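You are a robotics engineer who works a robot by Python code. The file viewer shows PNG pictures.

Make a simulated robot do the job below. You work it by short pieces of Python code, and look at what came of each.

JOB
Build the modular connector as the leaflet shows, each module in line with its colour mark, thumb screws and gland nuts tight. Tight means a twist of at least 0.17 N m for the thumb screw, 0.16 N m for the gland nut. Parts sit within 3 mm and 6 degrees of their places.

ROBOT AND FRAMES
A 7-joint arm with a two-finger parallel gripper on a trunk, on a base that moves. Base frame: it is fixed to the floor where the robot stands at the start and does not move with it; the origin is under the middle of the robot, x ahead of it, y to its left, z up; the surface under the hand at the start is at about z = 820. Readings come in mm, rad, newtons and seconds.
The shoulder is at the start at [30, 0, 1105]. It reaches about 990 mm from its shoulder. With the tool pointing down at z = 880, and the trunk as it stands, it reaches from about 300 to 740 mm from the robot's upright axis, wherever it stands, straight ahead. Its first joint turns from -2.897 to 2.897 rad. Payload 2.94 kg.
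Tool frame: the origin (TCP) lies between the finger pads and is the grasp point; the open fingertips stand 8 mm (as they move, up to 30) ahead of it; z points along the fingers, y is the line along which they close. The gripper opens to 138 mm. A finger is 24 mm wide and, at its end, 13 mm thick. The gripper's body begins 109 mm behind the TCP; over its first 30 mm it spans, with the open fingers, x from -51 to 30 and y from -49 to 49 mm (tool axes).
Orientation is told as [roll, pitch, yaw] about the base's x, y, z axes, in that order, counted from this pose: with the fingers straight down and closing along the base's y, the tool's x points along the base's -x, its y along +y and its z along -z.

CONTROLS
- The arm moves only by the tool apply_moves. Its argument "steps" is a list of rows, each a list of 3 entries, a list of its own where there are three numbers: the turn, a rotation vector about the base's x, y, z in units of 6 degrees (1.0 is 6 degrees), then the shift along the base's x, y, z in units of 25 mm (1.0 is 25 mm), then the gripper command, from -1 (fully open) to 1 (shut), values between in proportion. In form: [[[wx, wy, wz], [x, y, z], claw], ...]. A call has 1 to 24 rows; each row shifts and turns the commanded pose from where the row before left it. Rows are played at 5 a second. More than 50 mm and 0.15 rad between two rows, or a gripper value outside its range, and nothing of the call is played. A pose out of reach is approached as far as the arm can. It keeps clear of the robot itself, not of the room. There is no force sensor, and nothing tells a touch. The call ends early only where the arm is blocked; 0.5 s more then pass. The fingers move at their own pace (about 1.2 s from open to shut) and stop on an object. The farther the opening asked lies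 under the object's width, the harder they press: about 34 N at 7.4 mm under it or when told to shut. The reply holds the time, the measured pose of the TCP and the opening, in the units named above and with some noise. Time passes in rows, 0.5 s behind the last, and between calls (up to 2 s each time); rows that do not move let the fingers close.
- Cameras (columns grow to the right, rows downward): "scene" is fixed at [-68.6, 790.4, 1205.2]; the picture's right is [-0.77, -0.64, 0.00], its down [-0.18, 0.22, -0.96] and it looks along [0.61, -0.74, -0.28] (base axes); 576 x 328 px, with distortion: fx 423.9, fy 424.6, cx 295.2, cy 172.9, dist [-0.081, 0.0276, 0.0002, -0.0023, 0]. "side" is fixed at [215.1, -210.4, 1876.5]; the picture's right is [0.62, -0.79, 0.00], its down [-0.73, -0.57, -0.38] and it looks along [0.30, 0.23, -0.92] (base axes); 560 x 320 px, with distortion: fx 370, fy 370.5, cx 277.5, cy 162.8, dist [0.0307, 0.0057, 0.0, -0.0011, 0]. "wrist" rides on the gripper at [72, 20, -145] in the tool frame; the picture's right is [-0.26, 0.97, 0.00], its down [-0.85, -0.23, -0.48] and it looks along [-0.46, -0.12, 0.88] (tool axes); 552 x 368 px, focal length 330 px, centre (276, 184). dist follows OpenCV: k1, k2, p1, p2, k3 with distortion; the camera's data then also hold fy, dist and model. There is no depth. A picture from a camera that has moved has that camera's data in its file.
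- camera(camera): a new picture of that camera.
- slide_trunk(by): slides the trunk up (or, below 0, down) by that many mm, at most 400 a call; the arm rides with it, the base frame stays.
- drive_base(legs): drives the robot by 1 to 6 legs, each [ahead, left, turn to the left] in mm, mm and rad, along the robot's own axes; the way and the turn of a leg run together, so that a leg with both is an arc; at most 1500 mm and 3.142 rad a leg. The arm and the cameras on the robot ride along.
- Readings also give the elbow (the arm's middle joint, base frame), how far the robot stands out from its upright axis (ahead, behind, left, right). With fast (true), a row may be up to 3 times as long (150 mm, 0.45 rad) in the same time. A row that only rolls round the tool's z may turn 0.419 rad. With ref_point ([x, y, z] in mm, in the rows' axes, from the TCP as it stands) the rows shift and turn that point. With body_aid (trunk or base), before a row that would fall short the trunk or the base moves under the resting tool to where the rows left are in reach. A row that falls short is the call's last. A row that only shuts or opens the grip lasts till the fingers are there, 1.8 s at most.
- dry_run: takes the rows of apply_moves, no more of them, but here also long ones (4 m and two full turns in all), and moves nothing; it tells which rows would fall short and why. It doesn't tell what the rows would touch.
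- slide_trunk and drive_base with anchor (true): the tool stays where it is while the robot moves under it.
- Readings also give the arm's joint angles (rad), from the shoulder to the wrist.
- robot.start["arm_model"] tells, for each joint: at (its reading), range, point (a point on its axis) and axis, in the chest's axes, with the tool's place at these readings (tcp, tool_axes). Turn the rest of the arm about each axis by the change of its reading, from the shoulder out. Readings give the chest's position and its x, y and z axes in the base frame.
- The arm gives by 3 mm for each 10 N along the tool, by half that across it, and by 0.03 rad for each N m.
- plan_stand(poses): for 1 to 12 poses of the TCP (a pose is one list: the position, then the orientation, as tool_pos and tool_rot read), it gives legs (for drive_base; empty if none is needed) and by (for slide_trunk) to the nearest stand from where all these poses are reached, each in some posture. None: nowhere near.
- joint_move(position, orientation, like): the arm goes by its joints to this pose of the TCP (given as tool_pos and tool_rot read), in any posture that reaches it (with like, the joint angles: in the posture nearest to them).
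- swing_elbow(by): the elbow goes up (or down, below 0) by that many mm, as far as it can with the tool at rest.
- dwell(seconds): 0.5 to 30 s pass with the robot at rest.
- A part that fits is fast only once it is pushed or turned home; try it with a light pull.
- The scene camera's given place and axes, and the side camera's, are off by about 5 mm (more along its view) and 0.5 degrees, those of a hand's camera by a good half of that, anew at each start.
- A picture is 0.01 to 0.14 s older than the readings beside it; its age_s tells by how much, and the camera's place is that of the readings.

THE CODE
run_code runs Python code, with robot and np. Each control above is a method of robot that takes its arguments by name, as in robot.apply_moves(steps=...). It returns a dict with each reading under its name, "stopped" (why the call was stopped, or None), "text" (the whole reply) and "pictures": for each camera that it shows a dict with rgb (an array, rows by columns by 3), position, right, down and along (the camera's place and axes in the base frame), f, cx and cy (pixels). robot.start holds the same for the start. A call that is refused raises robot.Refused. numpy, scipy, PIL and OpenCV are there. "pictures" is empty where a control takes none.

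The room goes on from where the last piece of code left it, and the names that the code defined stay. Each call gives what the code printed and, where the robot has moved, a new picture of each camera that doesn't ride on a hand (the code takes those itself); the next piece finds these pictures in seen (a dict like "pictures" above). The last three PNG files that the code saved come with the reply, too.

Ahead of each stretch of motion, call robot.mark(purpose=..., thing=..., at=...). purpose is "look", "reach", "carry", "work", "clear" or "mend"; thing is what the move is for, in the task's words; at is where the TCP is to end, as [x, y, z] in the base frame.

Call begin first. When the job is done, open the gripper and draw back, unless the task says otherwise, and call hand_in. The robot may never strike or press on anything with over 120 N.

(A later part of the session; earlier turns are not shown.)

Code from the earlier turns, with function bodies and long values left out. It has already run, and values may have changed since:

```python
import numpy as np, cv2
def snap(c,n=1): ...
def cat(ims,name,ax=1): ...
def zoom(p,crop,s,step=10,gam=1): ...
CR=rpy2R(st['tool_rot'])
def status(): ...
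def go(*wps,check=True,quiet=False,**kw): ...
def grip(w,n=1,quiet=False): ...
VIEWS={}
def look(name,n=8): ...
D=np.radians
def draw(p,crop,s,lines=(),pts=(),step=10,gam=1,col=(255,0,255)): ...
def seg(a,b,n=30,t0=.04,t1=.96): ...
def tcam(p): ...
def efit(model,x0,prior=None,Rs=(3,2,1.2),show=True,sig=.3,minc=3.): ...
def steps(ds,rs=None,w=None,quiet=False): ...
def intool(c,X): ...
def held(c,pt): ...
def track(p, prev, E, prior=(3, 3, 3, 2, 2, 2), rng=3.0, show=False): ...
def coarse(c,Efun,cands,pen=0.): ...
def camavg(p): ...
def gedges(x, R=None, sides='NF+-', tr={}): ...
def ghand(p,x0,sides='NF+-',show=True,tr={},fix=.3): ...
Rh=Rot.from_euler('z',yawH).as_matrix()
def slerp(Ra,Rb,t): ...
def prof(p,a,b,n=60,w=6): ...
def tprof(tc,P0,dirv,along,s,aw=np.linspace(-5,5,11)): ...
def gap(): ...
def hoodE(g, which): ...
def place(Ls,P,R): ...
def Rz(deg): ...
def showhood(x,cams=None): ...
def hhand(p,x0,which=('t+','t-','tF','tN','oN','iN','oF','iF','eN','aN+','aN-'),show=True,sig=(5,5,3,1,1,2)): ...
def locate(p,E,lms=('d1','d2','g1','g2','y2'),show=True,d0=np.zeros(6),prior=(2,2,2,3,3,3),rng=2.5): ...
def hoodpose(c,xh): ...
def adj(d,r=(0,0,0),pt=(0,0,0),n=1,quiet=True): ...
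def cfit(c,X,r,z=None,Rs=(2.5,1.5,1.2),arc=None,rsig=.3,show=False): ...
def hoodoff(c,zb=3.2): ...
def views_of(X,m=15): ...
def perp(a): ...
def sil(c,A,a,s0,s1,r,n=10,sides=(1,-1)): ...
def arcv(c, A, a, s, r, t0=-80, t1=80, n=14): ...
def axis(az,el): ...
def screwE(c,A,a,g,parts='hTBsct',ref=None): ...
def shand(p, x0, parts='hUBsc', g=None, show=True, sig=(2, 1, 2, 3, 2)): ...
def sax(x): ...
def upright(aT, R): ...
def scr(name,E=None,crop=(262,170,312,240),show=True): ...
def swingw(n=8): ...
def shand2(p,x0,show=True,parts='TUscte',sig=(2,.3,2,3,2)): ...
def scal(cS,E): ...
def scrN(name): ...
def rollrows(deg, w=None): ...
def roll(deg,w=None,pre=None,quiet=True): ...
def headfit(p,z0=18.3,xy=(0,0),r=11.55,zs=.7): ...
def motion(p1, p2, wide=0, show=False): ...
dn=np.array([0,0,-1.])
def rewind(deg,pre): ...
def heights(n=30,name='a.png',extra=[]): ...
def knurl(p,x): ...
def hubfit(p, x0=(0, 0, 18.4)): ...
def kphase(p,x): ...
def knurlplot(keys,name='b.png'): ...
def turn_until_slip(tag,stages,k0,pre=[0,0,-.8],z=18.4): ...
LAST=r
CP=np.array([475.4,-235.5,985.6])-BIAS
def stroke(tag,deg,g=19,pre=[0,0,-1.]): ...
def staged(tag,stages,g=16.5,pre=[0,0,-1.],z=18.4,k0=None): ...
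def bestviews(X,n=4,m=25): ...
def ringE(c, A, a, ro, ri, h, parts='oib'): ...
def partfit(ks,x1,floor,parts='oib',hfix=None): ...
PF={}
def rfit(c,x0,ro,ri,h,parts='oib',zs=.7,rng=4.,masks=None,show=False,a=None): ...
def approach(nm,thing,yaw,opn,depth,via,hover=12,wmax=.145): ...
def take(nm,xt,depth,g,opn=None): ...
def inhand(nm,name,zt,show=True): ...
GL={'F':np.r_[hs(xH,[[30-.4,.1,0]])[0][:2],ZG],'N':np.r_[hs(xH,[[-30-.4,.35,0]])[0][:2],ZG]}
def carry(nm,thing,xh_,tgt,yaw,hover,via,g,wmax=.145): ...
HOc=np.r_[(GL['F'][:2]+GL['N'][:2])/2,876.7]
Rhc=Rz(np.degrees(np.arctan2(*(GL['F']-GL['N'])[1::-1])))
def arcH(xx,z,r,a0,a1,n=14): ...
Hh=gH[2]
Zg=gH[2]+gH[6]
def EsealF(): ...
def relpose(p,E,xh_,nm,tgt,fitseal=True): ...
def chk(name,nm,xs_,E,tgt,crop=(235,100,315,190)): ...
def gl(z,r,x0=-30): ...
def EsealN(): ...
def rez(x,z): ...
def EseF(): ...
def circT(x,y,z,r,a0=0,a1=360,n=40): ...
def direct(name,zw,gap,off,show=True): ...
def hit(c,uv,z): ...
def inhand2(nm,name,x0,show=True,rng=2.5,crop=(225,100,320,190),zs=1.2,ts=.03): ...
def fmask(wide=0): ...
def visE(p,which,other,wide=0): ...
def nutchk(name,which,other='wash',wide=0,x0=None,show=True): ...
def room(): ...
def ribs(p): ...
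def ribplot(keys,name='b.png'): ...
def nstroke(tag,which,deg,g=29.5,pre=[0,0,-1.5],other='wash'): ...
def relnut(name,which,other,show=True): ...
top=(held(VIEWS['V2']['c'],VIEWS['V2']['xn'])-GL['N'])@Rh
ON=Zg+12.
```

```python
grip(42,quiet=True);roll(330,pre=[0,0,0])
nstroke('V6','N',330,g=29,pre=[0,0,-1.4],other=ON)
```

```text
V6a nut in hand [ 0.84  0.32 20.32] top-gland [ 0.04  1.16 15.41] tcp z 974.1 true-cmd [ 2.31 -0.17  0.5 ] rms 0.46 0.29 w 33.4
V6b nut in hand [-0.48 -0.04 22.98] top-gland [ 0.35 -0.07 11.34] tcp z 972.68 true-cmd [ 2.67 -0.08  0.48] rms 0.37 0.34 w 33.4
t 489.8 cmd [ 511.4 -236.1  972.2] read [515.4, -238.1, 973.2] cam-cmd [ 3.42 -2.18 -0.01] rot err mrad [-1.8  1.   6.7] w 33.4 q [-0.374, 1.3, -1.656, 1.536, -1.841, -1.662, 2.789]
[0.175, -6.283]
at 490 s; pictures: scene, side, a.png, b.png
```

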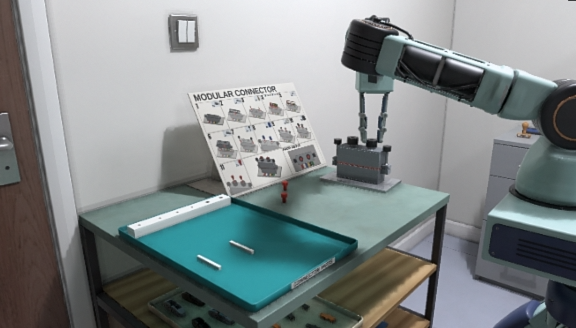

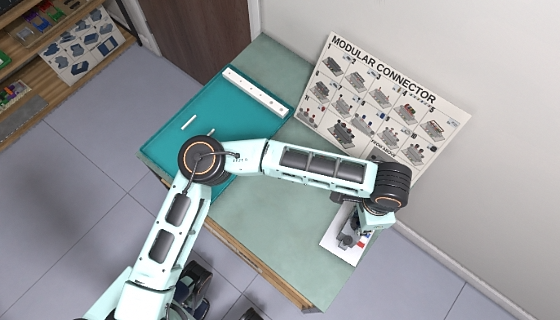

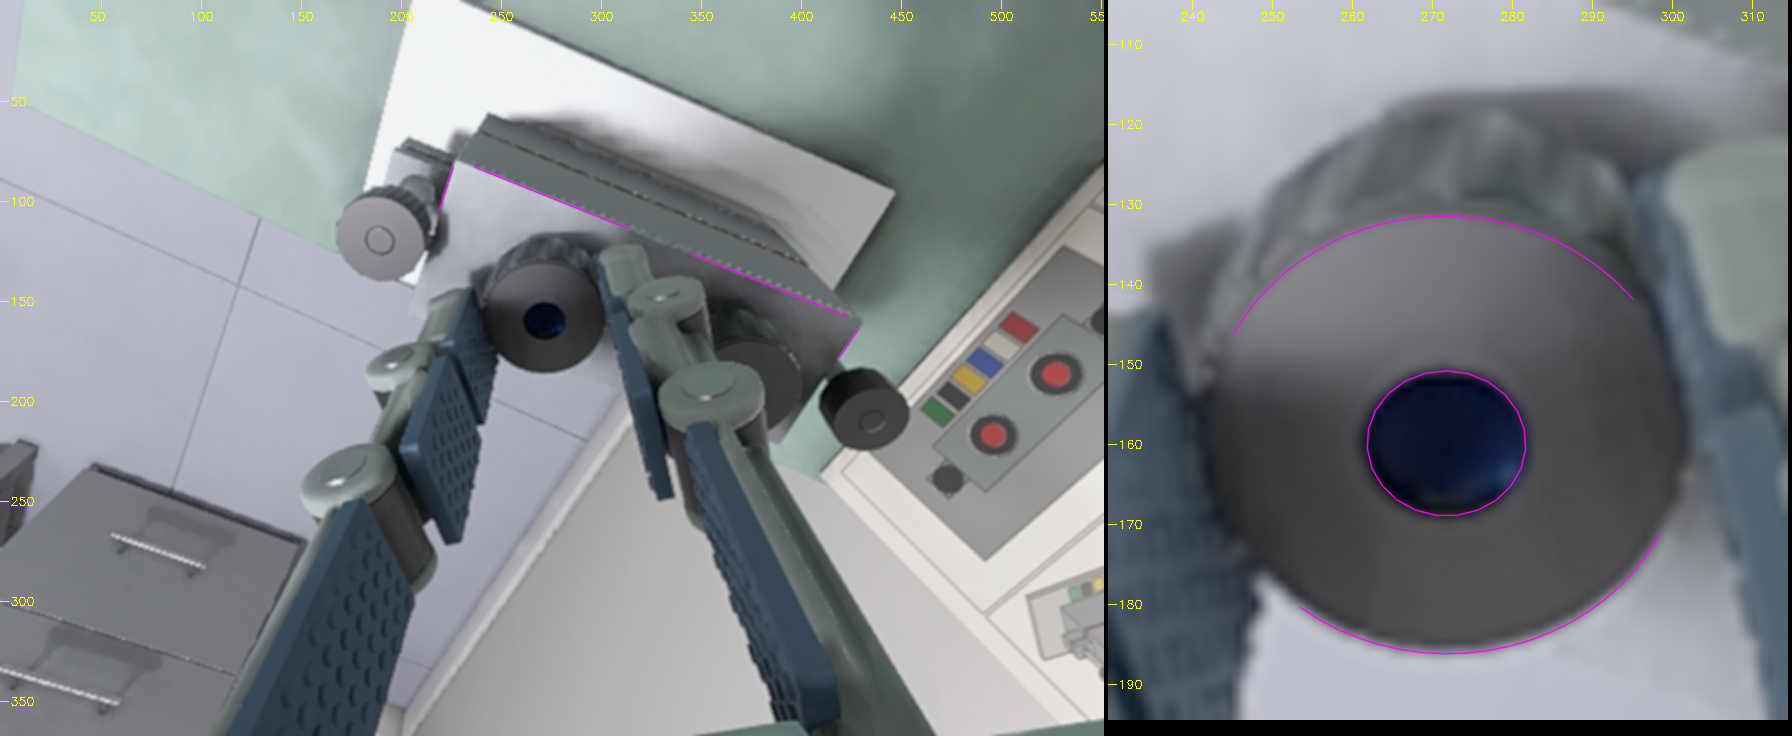

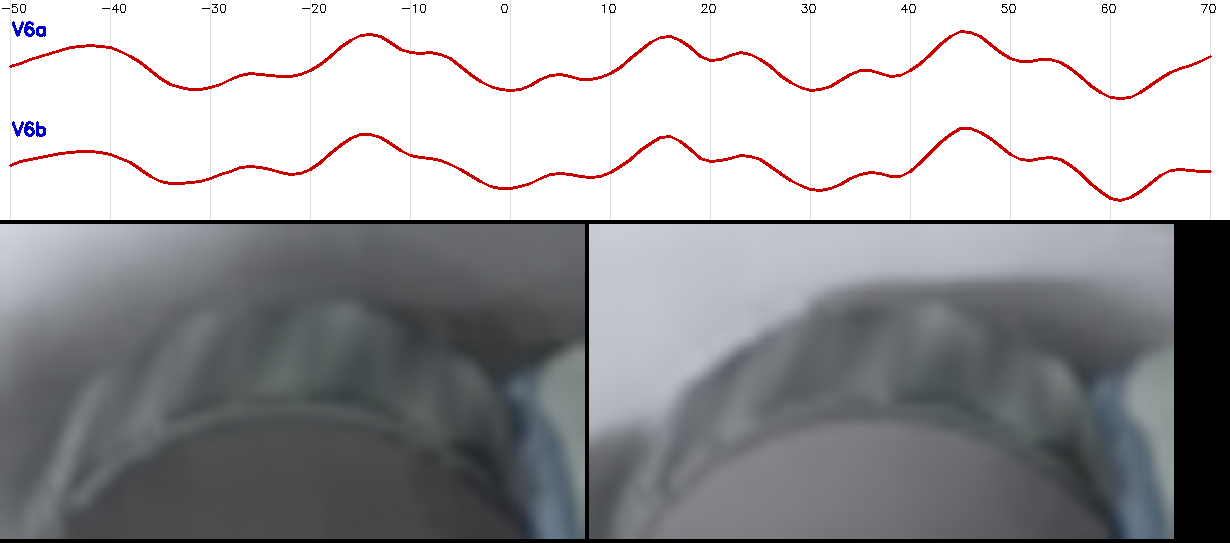

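```python
def ribphase(p):
    v=ribs(p);t=np.arange(-50,71.);w=np.exp(-((t-15)/38)**4);f=(v*w*np.exp(-2j*np.pi*t/30)).sum();return -np.angle(f)/2/np.pi*30
grip(42,quiet=True);roll(300,pre=[0,0,.2])
grip(29,quiet=True);pa=nutchk('V7a','N',ON,show=False);k0=ribphase(pa);keys=['V7a'];tot=0;w0=LAST['width']
for i,s in enumerate([165,70,55]):
    roll(-s,pre=[0,0,-1.] if i==0 else None);tot+=s
    p=nutchk('V7'+str(i),'N',ON);keys.append('V7'+str(i));dk=(ribphase(p)-k0+15)%30-15;print('turned',tot,'rib shift',round(dk,1));status()
    if abs(dk)>3 or abs(LAST['width']-w0)>.25: break
ribplot(keys);print(room())
```

```text
V7a nut in hand [-0.09  0.3  19.66] top-gland [-0.06  1.51 16.3 ] tcp z 974.33 true-cmd [2.13 1.35 1.93] rms 0.34 0.26 w 33.2
V70 nut in hand [ 0.81 -0.19 21.47] top-gland [ 0.31  0.01 11.3 ] tcp z 971.14 true-cmd [ 2.79  0.42 -0.26] rms 0.15 0.49 w 33.2
turned 165 rib shift -0.2
t 496.8 cmd [ 511.4 -236.1  971.4] read [515.5, -237.0, 970.8] cam-cmd [4.64 0.33 0.2 ] rot err mrad [-1.5  3.8 23.1] w 33.2 q [-0.368, 1.098, -1.436, 1.536, -2.054, -1.468, 0.494]
V71 nut in hand [-0.04 -0.03 20.41] top-gland [-0.85  0.19 15.32] tcp z 974.1 true-cmd [ 1.6  -0.33  2.7 ] rms 0.18 0.47 w 34.1
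turned 235 rib shift -11.0
t 498.1 cmd [ 511.4 -236.1  971.4] read [515.2, -237.7, 970.7] cam-cmd [ 3.62 -1.97  0.08] rot err mrad [-0.3 -3.8 17.9] w 34.1 q [-0.377, 1.208, -1.559, 1.545, -1.932, -1.567, 1.667]
[1.396, -5.236]
at 498 s; pictures: scene, side, a.png, b.png
```

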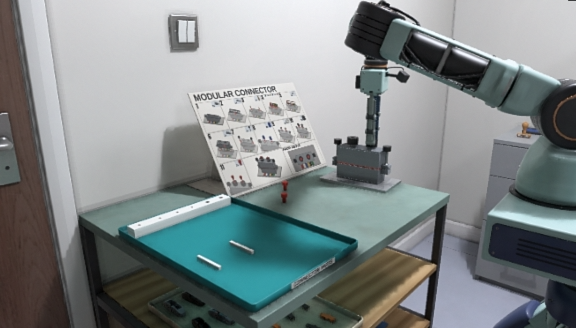

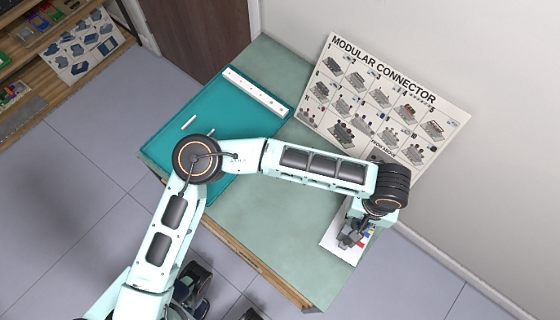

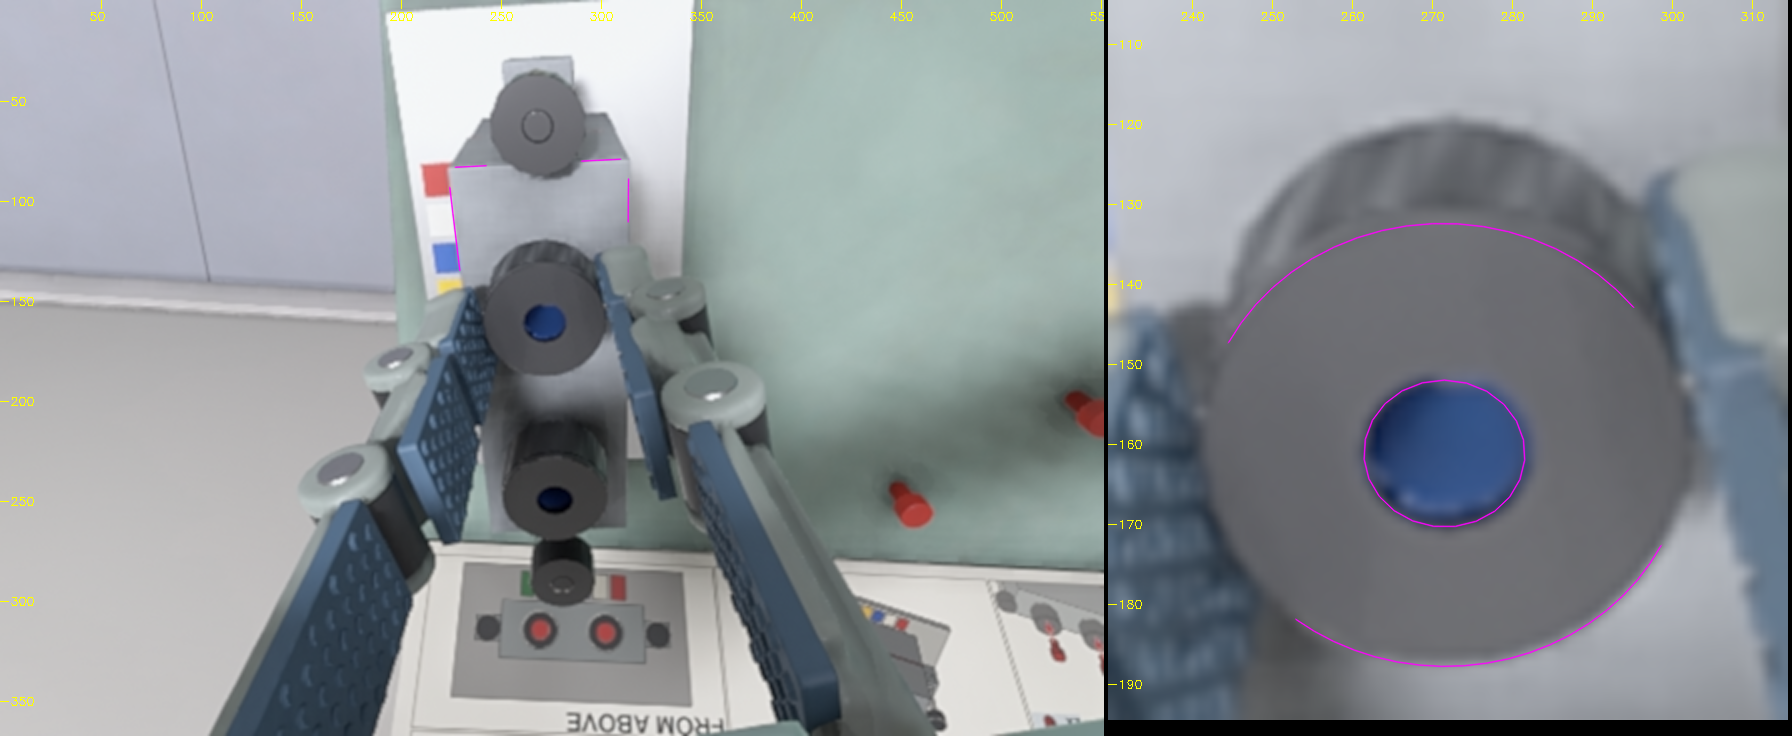

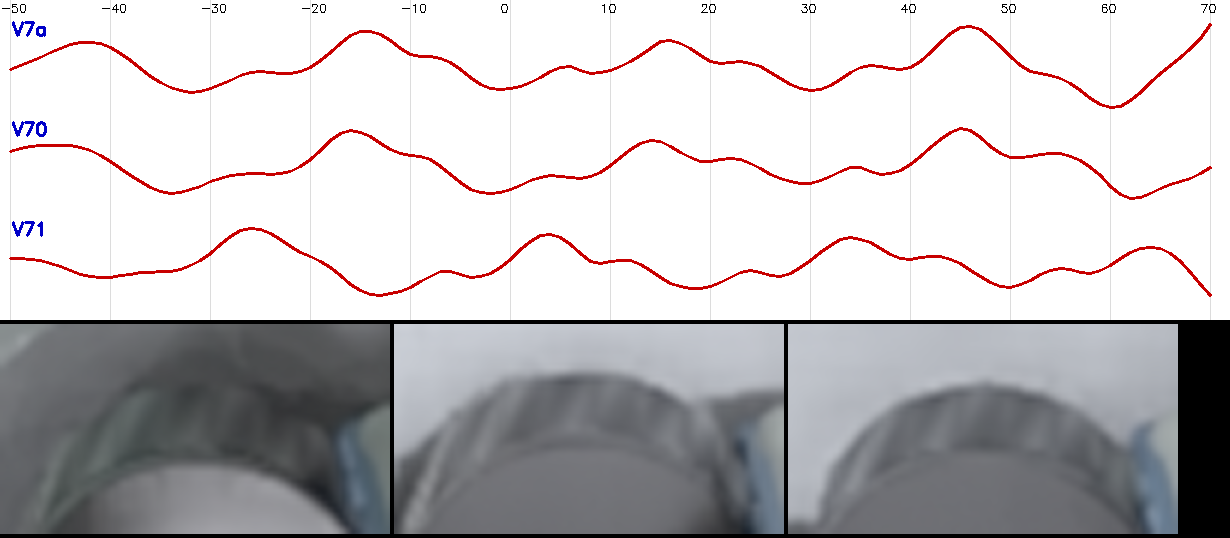

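```python
grip(27.5,quiet=True);nutchk('V8a','N',ON,show=False)
steps([[0,0,0]]*3,[[0,0,-2]]*3,quiet=True)
p1=nutchk('V8b','N',ON,show=False);status()
grip(42,quiet=True)
p2=nutchk('V8c','N',ON,wide=10);status()
m=motion(p1,p2,wide=12)
ribplot(['V71','V8a','V8b','V8c']);print([round(ribphase(VIEWS[k]),1) for k in ['V71','V8a','V8b','V8c']])
```

```text
V8a nut in hand [ 0.3   0.02 19.77] top-gland [-1.15  0.2  15.91] tcp z 974.05 true-cmd [ 1.65 -0.3   2.65] rms 0.26 0.51 w 34.1
V8b nut in hand [ 0.71 -0.05 19.57] top-gland [-1.01 -0.13 14.87] tcp z 972.82 true-cmd [ 2.29 -0.58  1.42] rms 0.17 0.53 w 33.5
t 499.8 cmd [ 511.4 -236.1  971.4] read [515.7, -237.7, 970.7] cam-cmd [ 3.1  -0.67 -0.67] rot err mrad [ 4.1  0.6 15.7] w 33.5 q [-0.374, 1.225, -1.576, 1.536, -1.916, -1.59, 1.772]
V8c nut in hand [ 0.56  0.45 19.79] top-gland [-1.07 -0.01 14.85] tcp z 973.01 true-cmd [ 2.12 -0.98  1.61] rms 0.15 0.54 w 42.0
t 500.3 cmd [ 511.4 -236.1  971.4] read [515.7, -238.1, 970.8] cam-cmd [ 3.81 -3.28  0.73] rot err mrad [ 2.9 -1.9  5.7] w 42.0 q [-0.374, 1.225, -1.576, 1.536, -1.915, -1.59, 1.78]
moved [-0.01 -0.46 -0.01] mm, turned [ 0.13 -0.17 -9.71] mrad (base axes); n 6000 rms 1.0  twist ~ 0.324 Nm
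[4.8, 5.1, -1.3, -2.1]
at 500 s; pictures: scene, side, a.png, b.png
```

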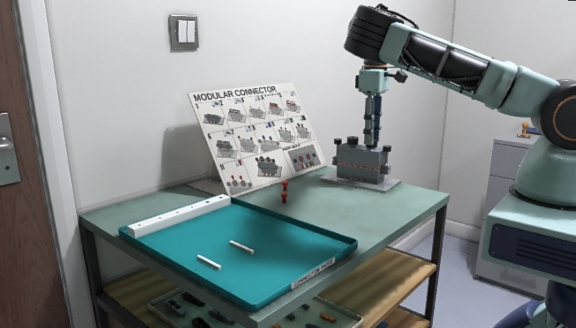

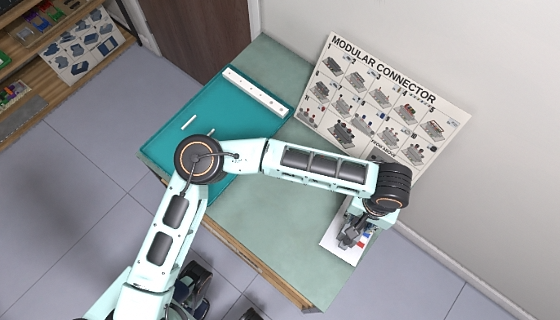

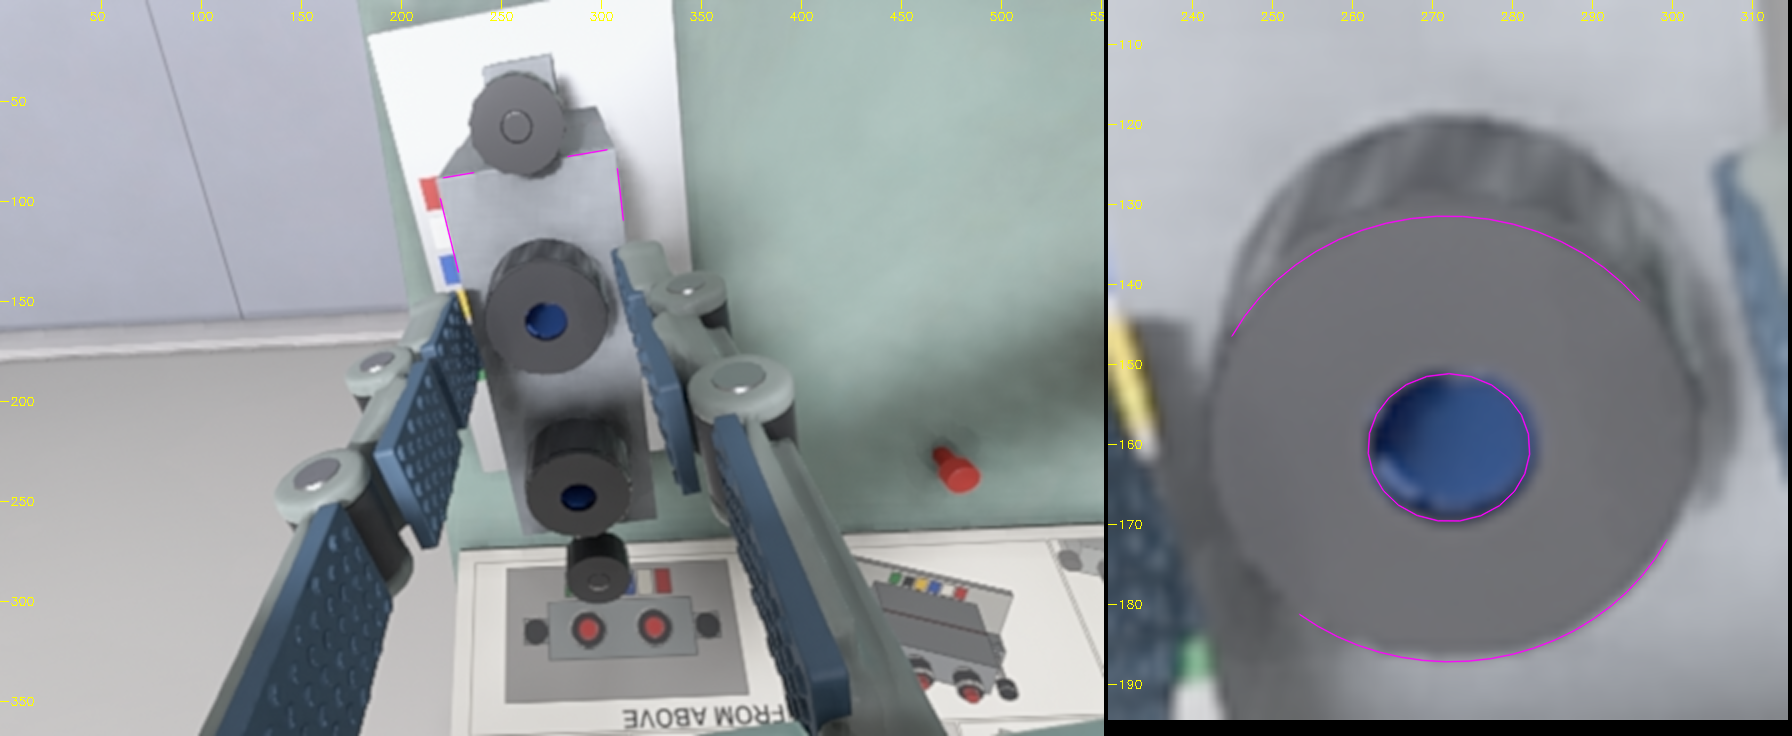

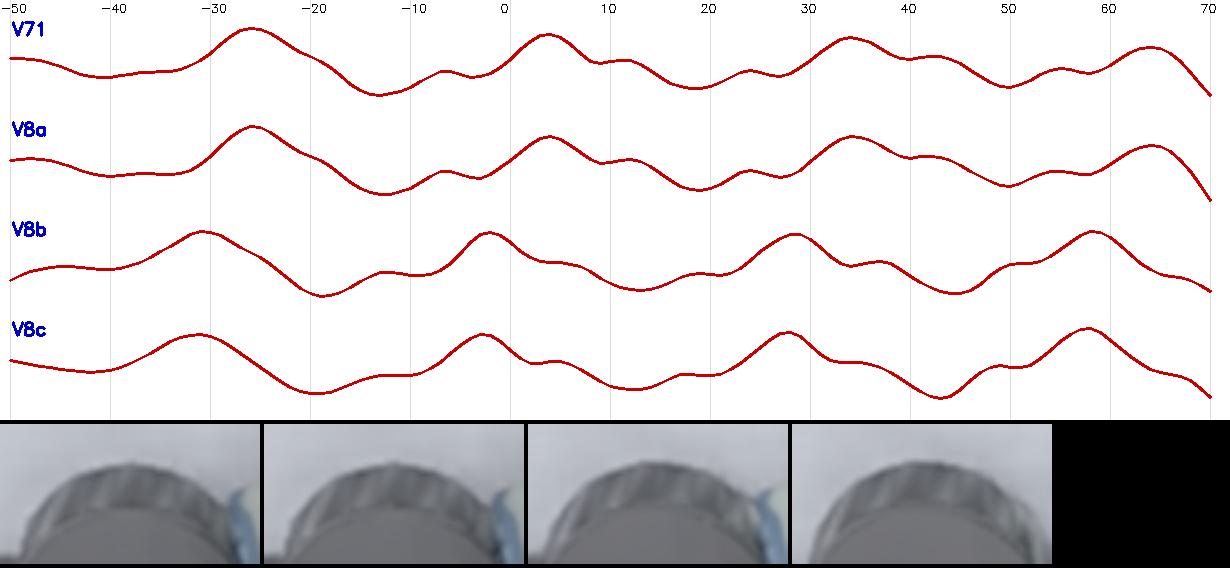

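```python
robot.mark(purpose='clear',thing='gland nut',at=[float(v) for v in CP+[0,0,28]])
go((CP+[0,0,28],CR,42),quiet=True)
p=look('V9')
PF['plug2'][2]=843.2;PF['plug1'][2]=843.4
xt=approach('plug2','plug',6,32,7,[((560,-165,1000),.5)],hover=10)
S=snap('scene',30);VIEWS['S16']=S
cat([zoom(p,(215,20,345,290),4,gam=.7),zoom(S,(325,125,400,190),14,gam=.8)],'b.png')
```

```text
t 503.8 cmd [662.5 -35.5 885.2] read [665.5, -38.8, 885.3] cam-cmd [ 2.78 -1.38  2.68] rot err mrad [ 7.  -0.2  8.3] w 32.0 q [-0.487, 1.41, -1.456, 1.052, -1.761, -1.555, 2.477]
x [664.84 -36.97 844.49] n 57 rms 0.38 bad edges []
in tool [ 0.33  0.38 41.28]
at 504 s; pictures: scene, side, a.png, b.png
```

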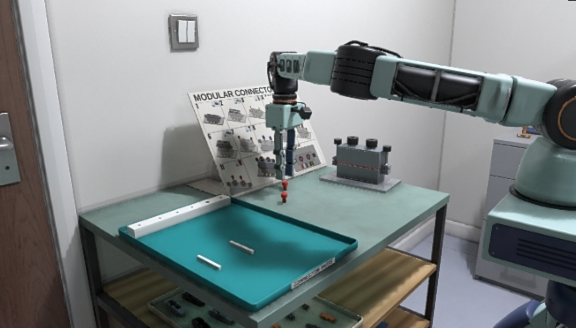

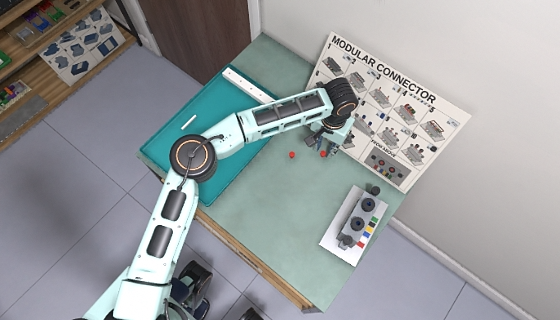

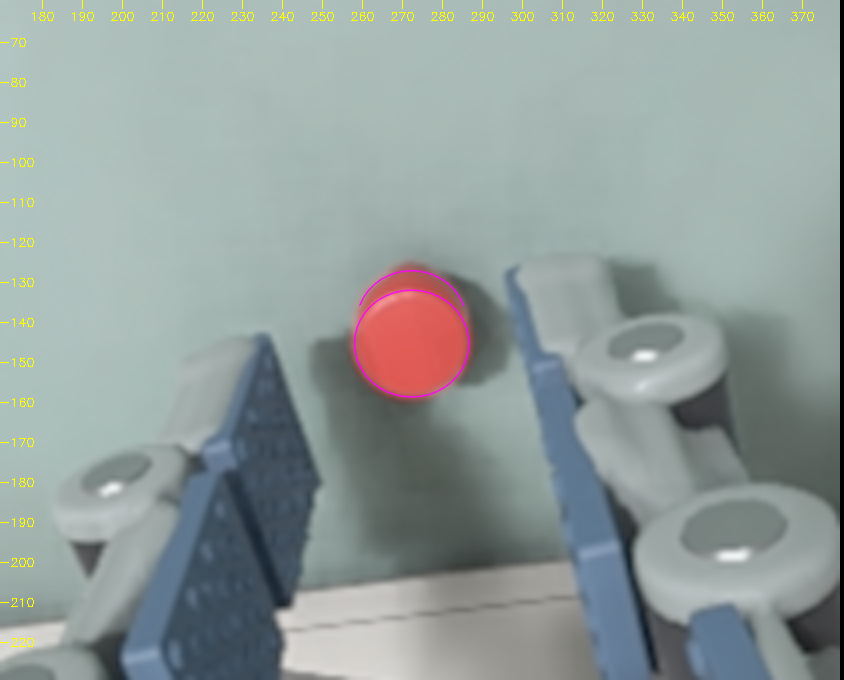

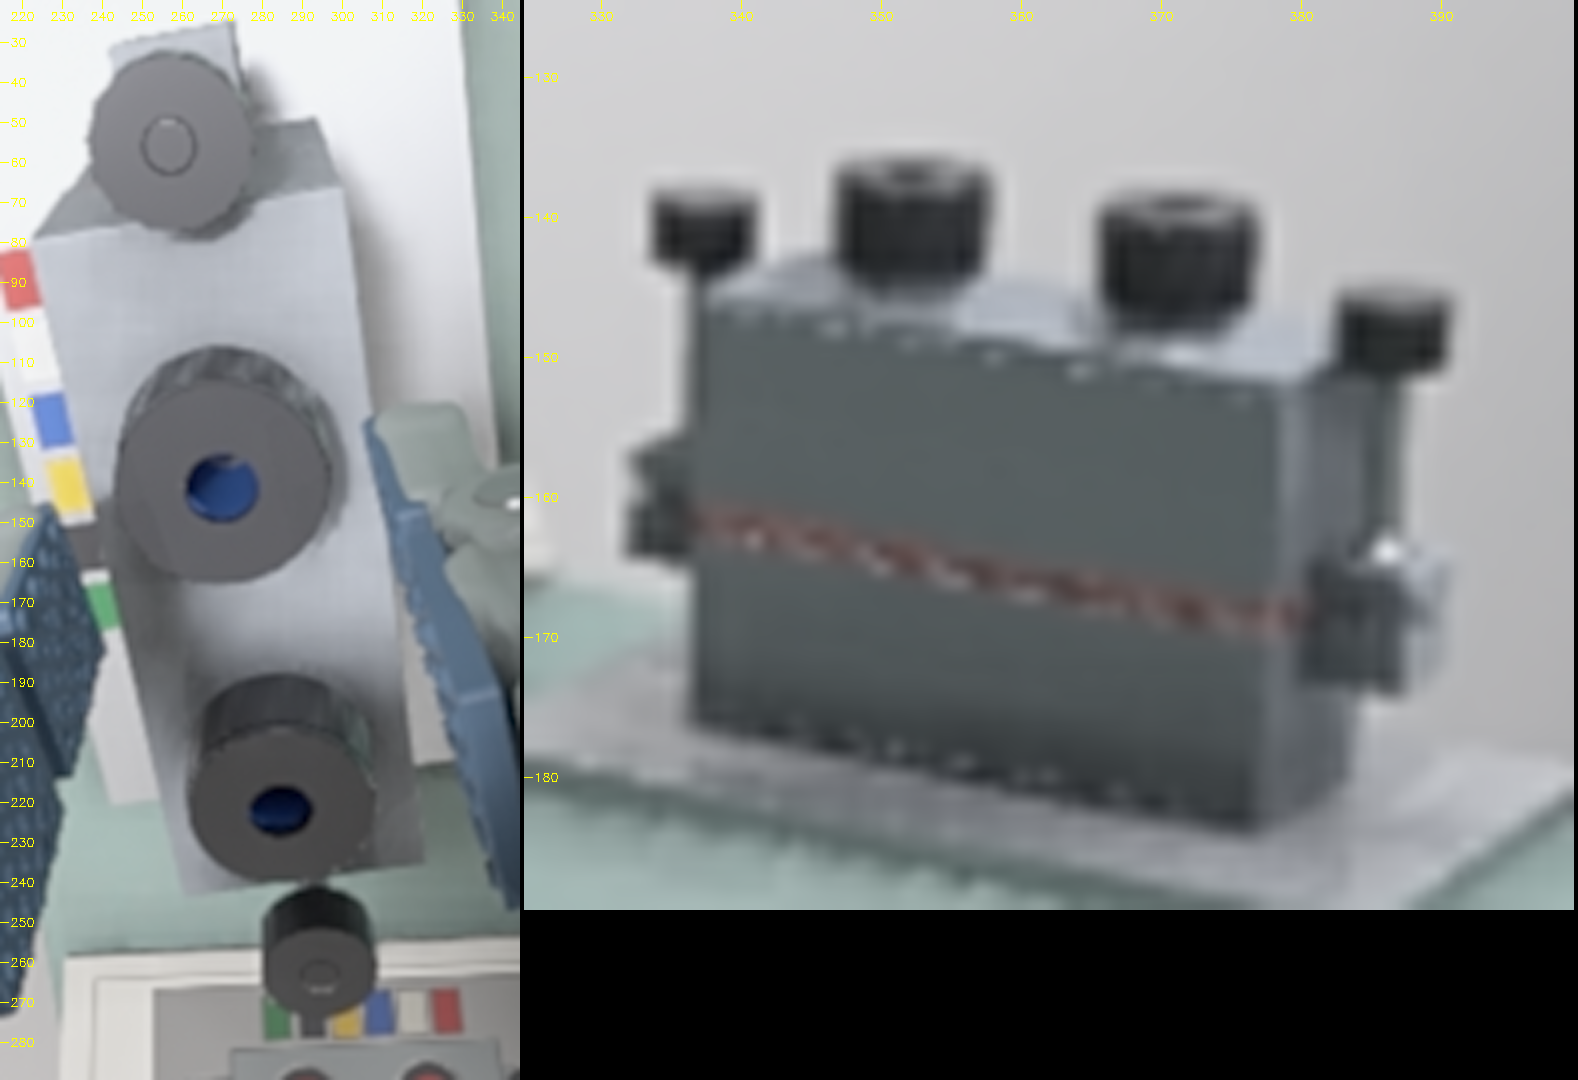

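```python
xt2=rez(np.r_[xt,0,0],42.)[:3];zt=24.2;print(xt2,zt)
d=CR@np.array([xt2[0],xt2[1],xt2[2]-zt])
go((CP+d*[1,1,.5],CR,None),(CP+d,CR,25),vmax=12)
p=look('plug2B');c=camavg(p);f=PF['plug2'];x=rfit(c,np.r_[664.9,-37,843.8],f[3],f[4],f[5],'ob',show=True,rng=3)
print('in tool',intool(c,x).round(2))
S=snap('scene',30);VIEWS['S17']=S
cat([draw(c,(220,105,330,195),8,lines=ringE(c,x,dn,f[3],f[4],f[5]),gam=.8),zoom(S,(268,165,304,208),18)],'a.png')
```

```text
[ 0.05076712  0.30226224 42.        ] 24.2
t 505.0 cmd [662.4 -35.2 867.4] read [665.7, -39.8, 868.0] cam-cmd [ 3.01 -3.46  1.35] rot err mrad [-0.6 -5.3  8.5] w 25.0 q [-0.497, 1.433, -1.443, 1.072, -1.751, -1.522, 2.468]
x [664.96 -37.63 844.75] n 56 rms 0.39 bad edges [(1, 0.41)]
in tool [ 0.35  0.86 22.93]
at 505 s; pictures: scene, side, a.png
```

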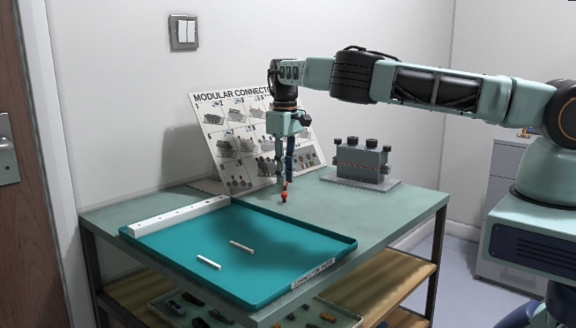

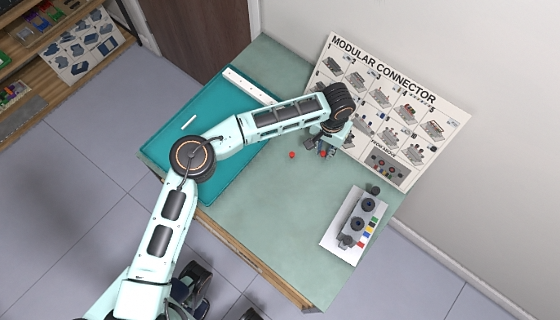

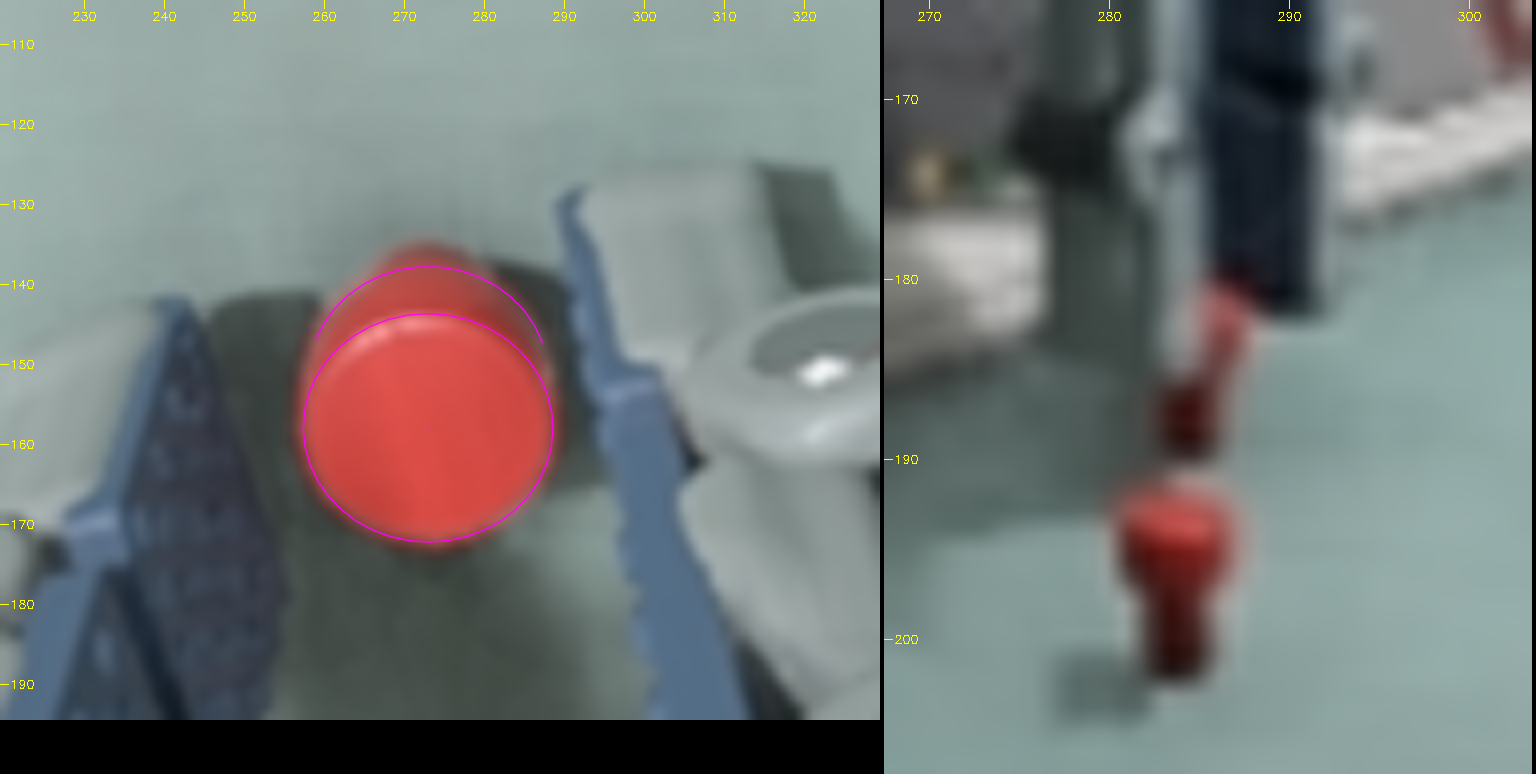

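```python
grip(9)
def plugfit(name,x0=(0,0,23.7,0,0),show=True,ro=8.4,hh=8.7,L=23.3,rs=5.,zs=.8,stem=True,crop=(240,120,305,185)):
    p=VIEWS[name] if name in VIEWS else look(name);tc=tcam(p);x0=np.array(x0,float)
    def E(x):
        a=np.array([x[3],x[4],1.]);a/=np.linalg.norm(a);u=np.cross([0,1.,0],a);u/=np.linalg.norm(u);v=np.cross(a,u)
        arc=lambda c_,r,a0,a1,n=14:(lambda t:c_+r*(np.cos(t)*u+np.sin(t)*v))(D(np.linspace(a0,a1,n))[:,None])
        o=[arc(x[:3],ro,130,245),arc(x[:3],ro-.2,-35,65),arc(x[:3]+a*hh,ro,-45,-20,5),arc(x[:3]+a*hh,ro,50,75,5)]
        if stem: o.append(arc(x[:3]+a*L,rs,-25,55,10))
        return o
    x=coarse(tc,E,[x0+[i,j,0,0,0] for i in np.arange(-2,2.1,.25) for j in (-.5,0,.5)])
    x=efit(lambda x:[(tc,L_) for L_ in E(x)],x,lambda x:(x-x0)/[9,.4,zs,.03,.02],Rs=(1.5,1.2),show=False);print('plug in hand',x.round(3),'rms',round(efit.rms,2),[round(float(np.median(r)),2) for r in efit.res if len(r)])
    if show: cat([draw(tc,crop,13,lines=E(x),gam=.8),zoom(p,crop,13,gam=.8)],'b.png')
    return x
xp=plugfit('plug2G')
```

```text
t 505.8 cmd [662.4 -35.2 867.4] read [665.7, -39.8, 868.0] cam-cmd [ 3.01 -3.47  1.35] rot err mrad [-0.7 -5.3  8.5] w 16.6 q [-0.497, 1.433, -1.443, 1.073, -1.751, -1.522, 2.468]
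plug in hand [-0.053 -0.079 23.917 -0.013  0.011] rms 0.34 [-0.02, -0.08, 0.2, -0.56, -0.05]
at 506 s; pictures: scene, side, b.png
```

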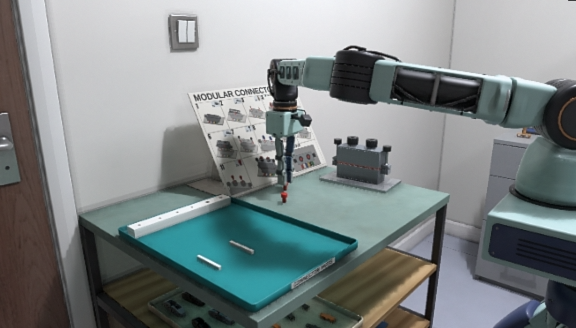

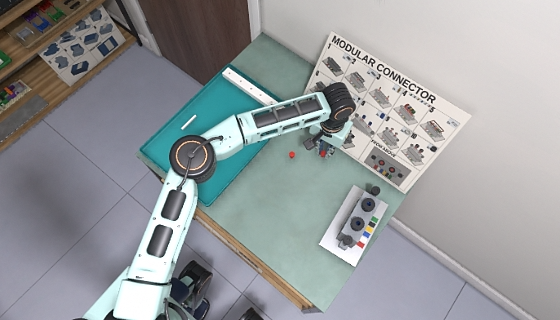

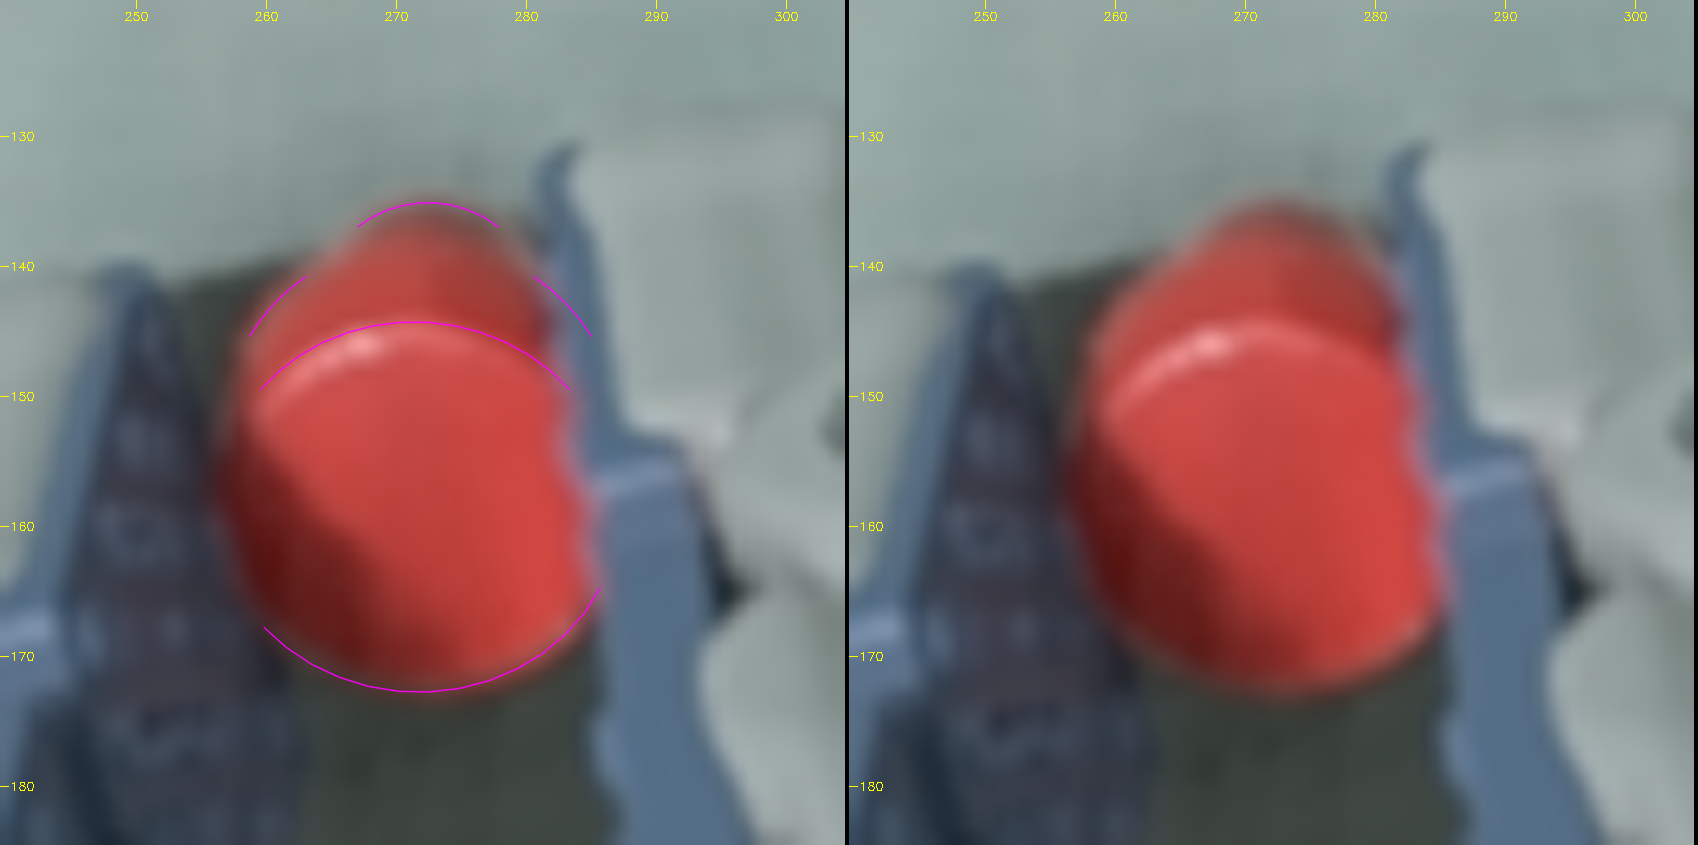

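```python
p=VIEWS['V9']
E9=place([seg([-66,25.15,Hh],[-35,25.15,Hh],14),seg([-66,-25.15,Hh],[-30,-25.15,Hh],14),seg([-66.1,-25,Hh],[-66.1,-12,Hh],8),seg([-66.1,12,Hh],[-66.1,25,Hh],8),seg([66.1,-25,Hh],[66.1,-14,Hh],6),seg([66.1,14,Hh],[66.1,25,Hh],6),seg([40,25.15,Hh],[66,25.15,Hh],10),seg([30,-25.15,Hh],[66,-25.15,Hh],12)],HOc,Rhc)
c=track(p,None,E9,prior=(2,2,1.5,4,4,4),show=True);ZN={}
for k in 'NF':
    g=np.array(GL[k],float)
    z=efit(lambda z:[(c,L) for L in ringE(c,np.r_[g[:2],z[0]],dn,15.95,5.3,8,'oi')],[950.4],None,Rs=(2,1.5,1.2));ZN[k]=z[0]
ZNT=float(np.mean(list(ZN.values())));print(ZN,ZNT)
assert 948.5<ZNT<953
NT={k:np.r_[GL[k][:2],ZNT] for k in 'NF'}
PF['plug2'][5]=PF['plug1'][5]=23.3
xp[3]*=.6;xp[4]*=.5
bT=carry('plug2','plug',xp,NT['F'],5.7,6.5,[((660,-42,925),0),((598,-165,1018),1)],9)
Zn=ZNT-HOc[2]
EpF=place([arcH(-30,Zn,15.95,-60,60,20),arcH(-30,Zn,5.3,0,360,24),seg([-10,25.15,Hh],[15,25.15,Hh],14),seg([-10,-25.15,Hh],[20,-25.15,Hh],14),arcH(30,Zn,15.95,140,240,20)],HOc,Rhc)
c,off=chk('P0','plug2',xp,EpF,NT['F'],crop=(230,20,320,190))
x_=plugfit('P0',xp)
```

```text
shift [-0.97  1.4   0.07 -0.03  3.79  1.63] rms 0.29
x [951.45] n 76 rms 0.57 bad edges [(1, 0.47)]
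x [950.81] n 75 rms 0.4 bad edges []
{'N': 951.4505469666416, 'F': 950.8128835293351} 951.1317152479883
t 508.0 cmd [ 571.1 -229.3 1005.8] read [571.8, -232.7, 1006.9] cam-cmd [ 2.75 -3.16  1.9 ] rot err mrad [ 1.  -0.9  5.6] w 16.6 q [-0.279, 1.22, -1.58, 1.244, -1.901, -1.688, 2.054]
bottom - target (housing axes) [-1.52  0.43 10.03] tilt [0.009 0.006] true-cmd [ 0.8  -1.35  2.53] rms 0.37
plug in hand [ 0.058 -0.011 23.642  0.005  0.008] rms 0.41 [0.01, -0.01, 0.14, -0.79, -0.01]
at 508 s; pictures: scene, side, a.png, b.png
```

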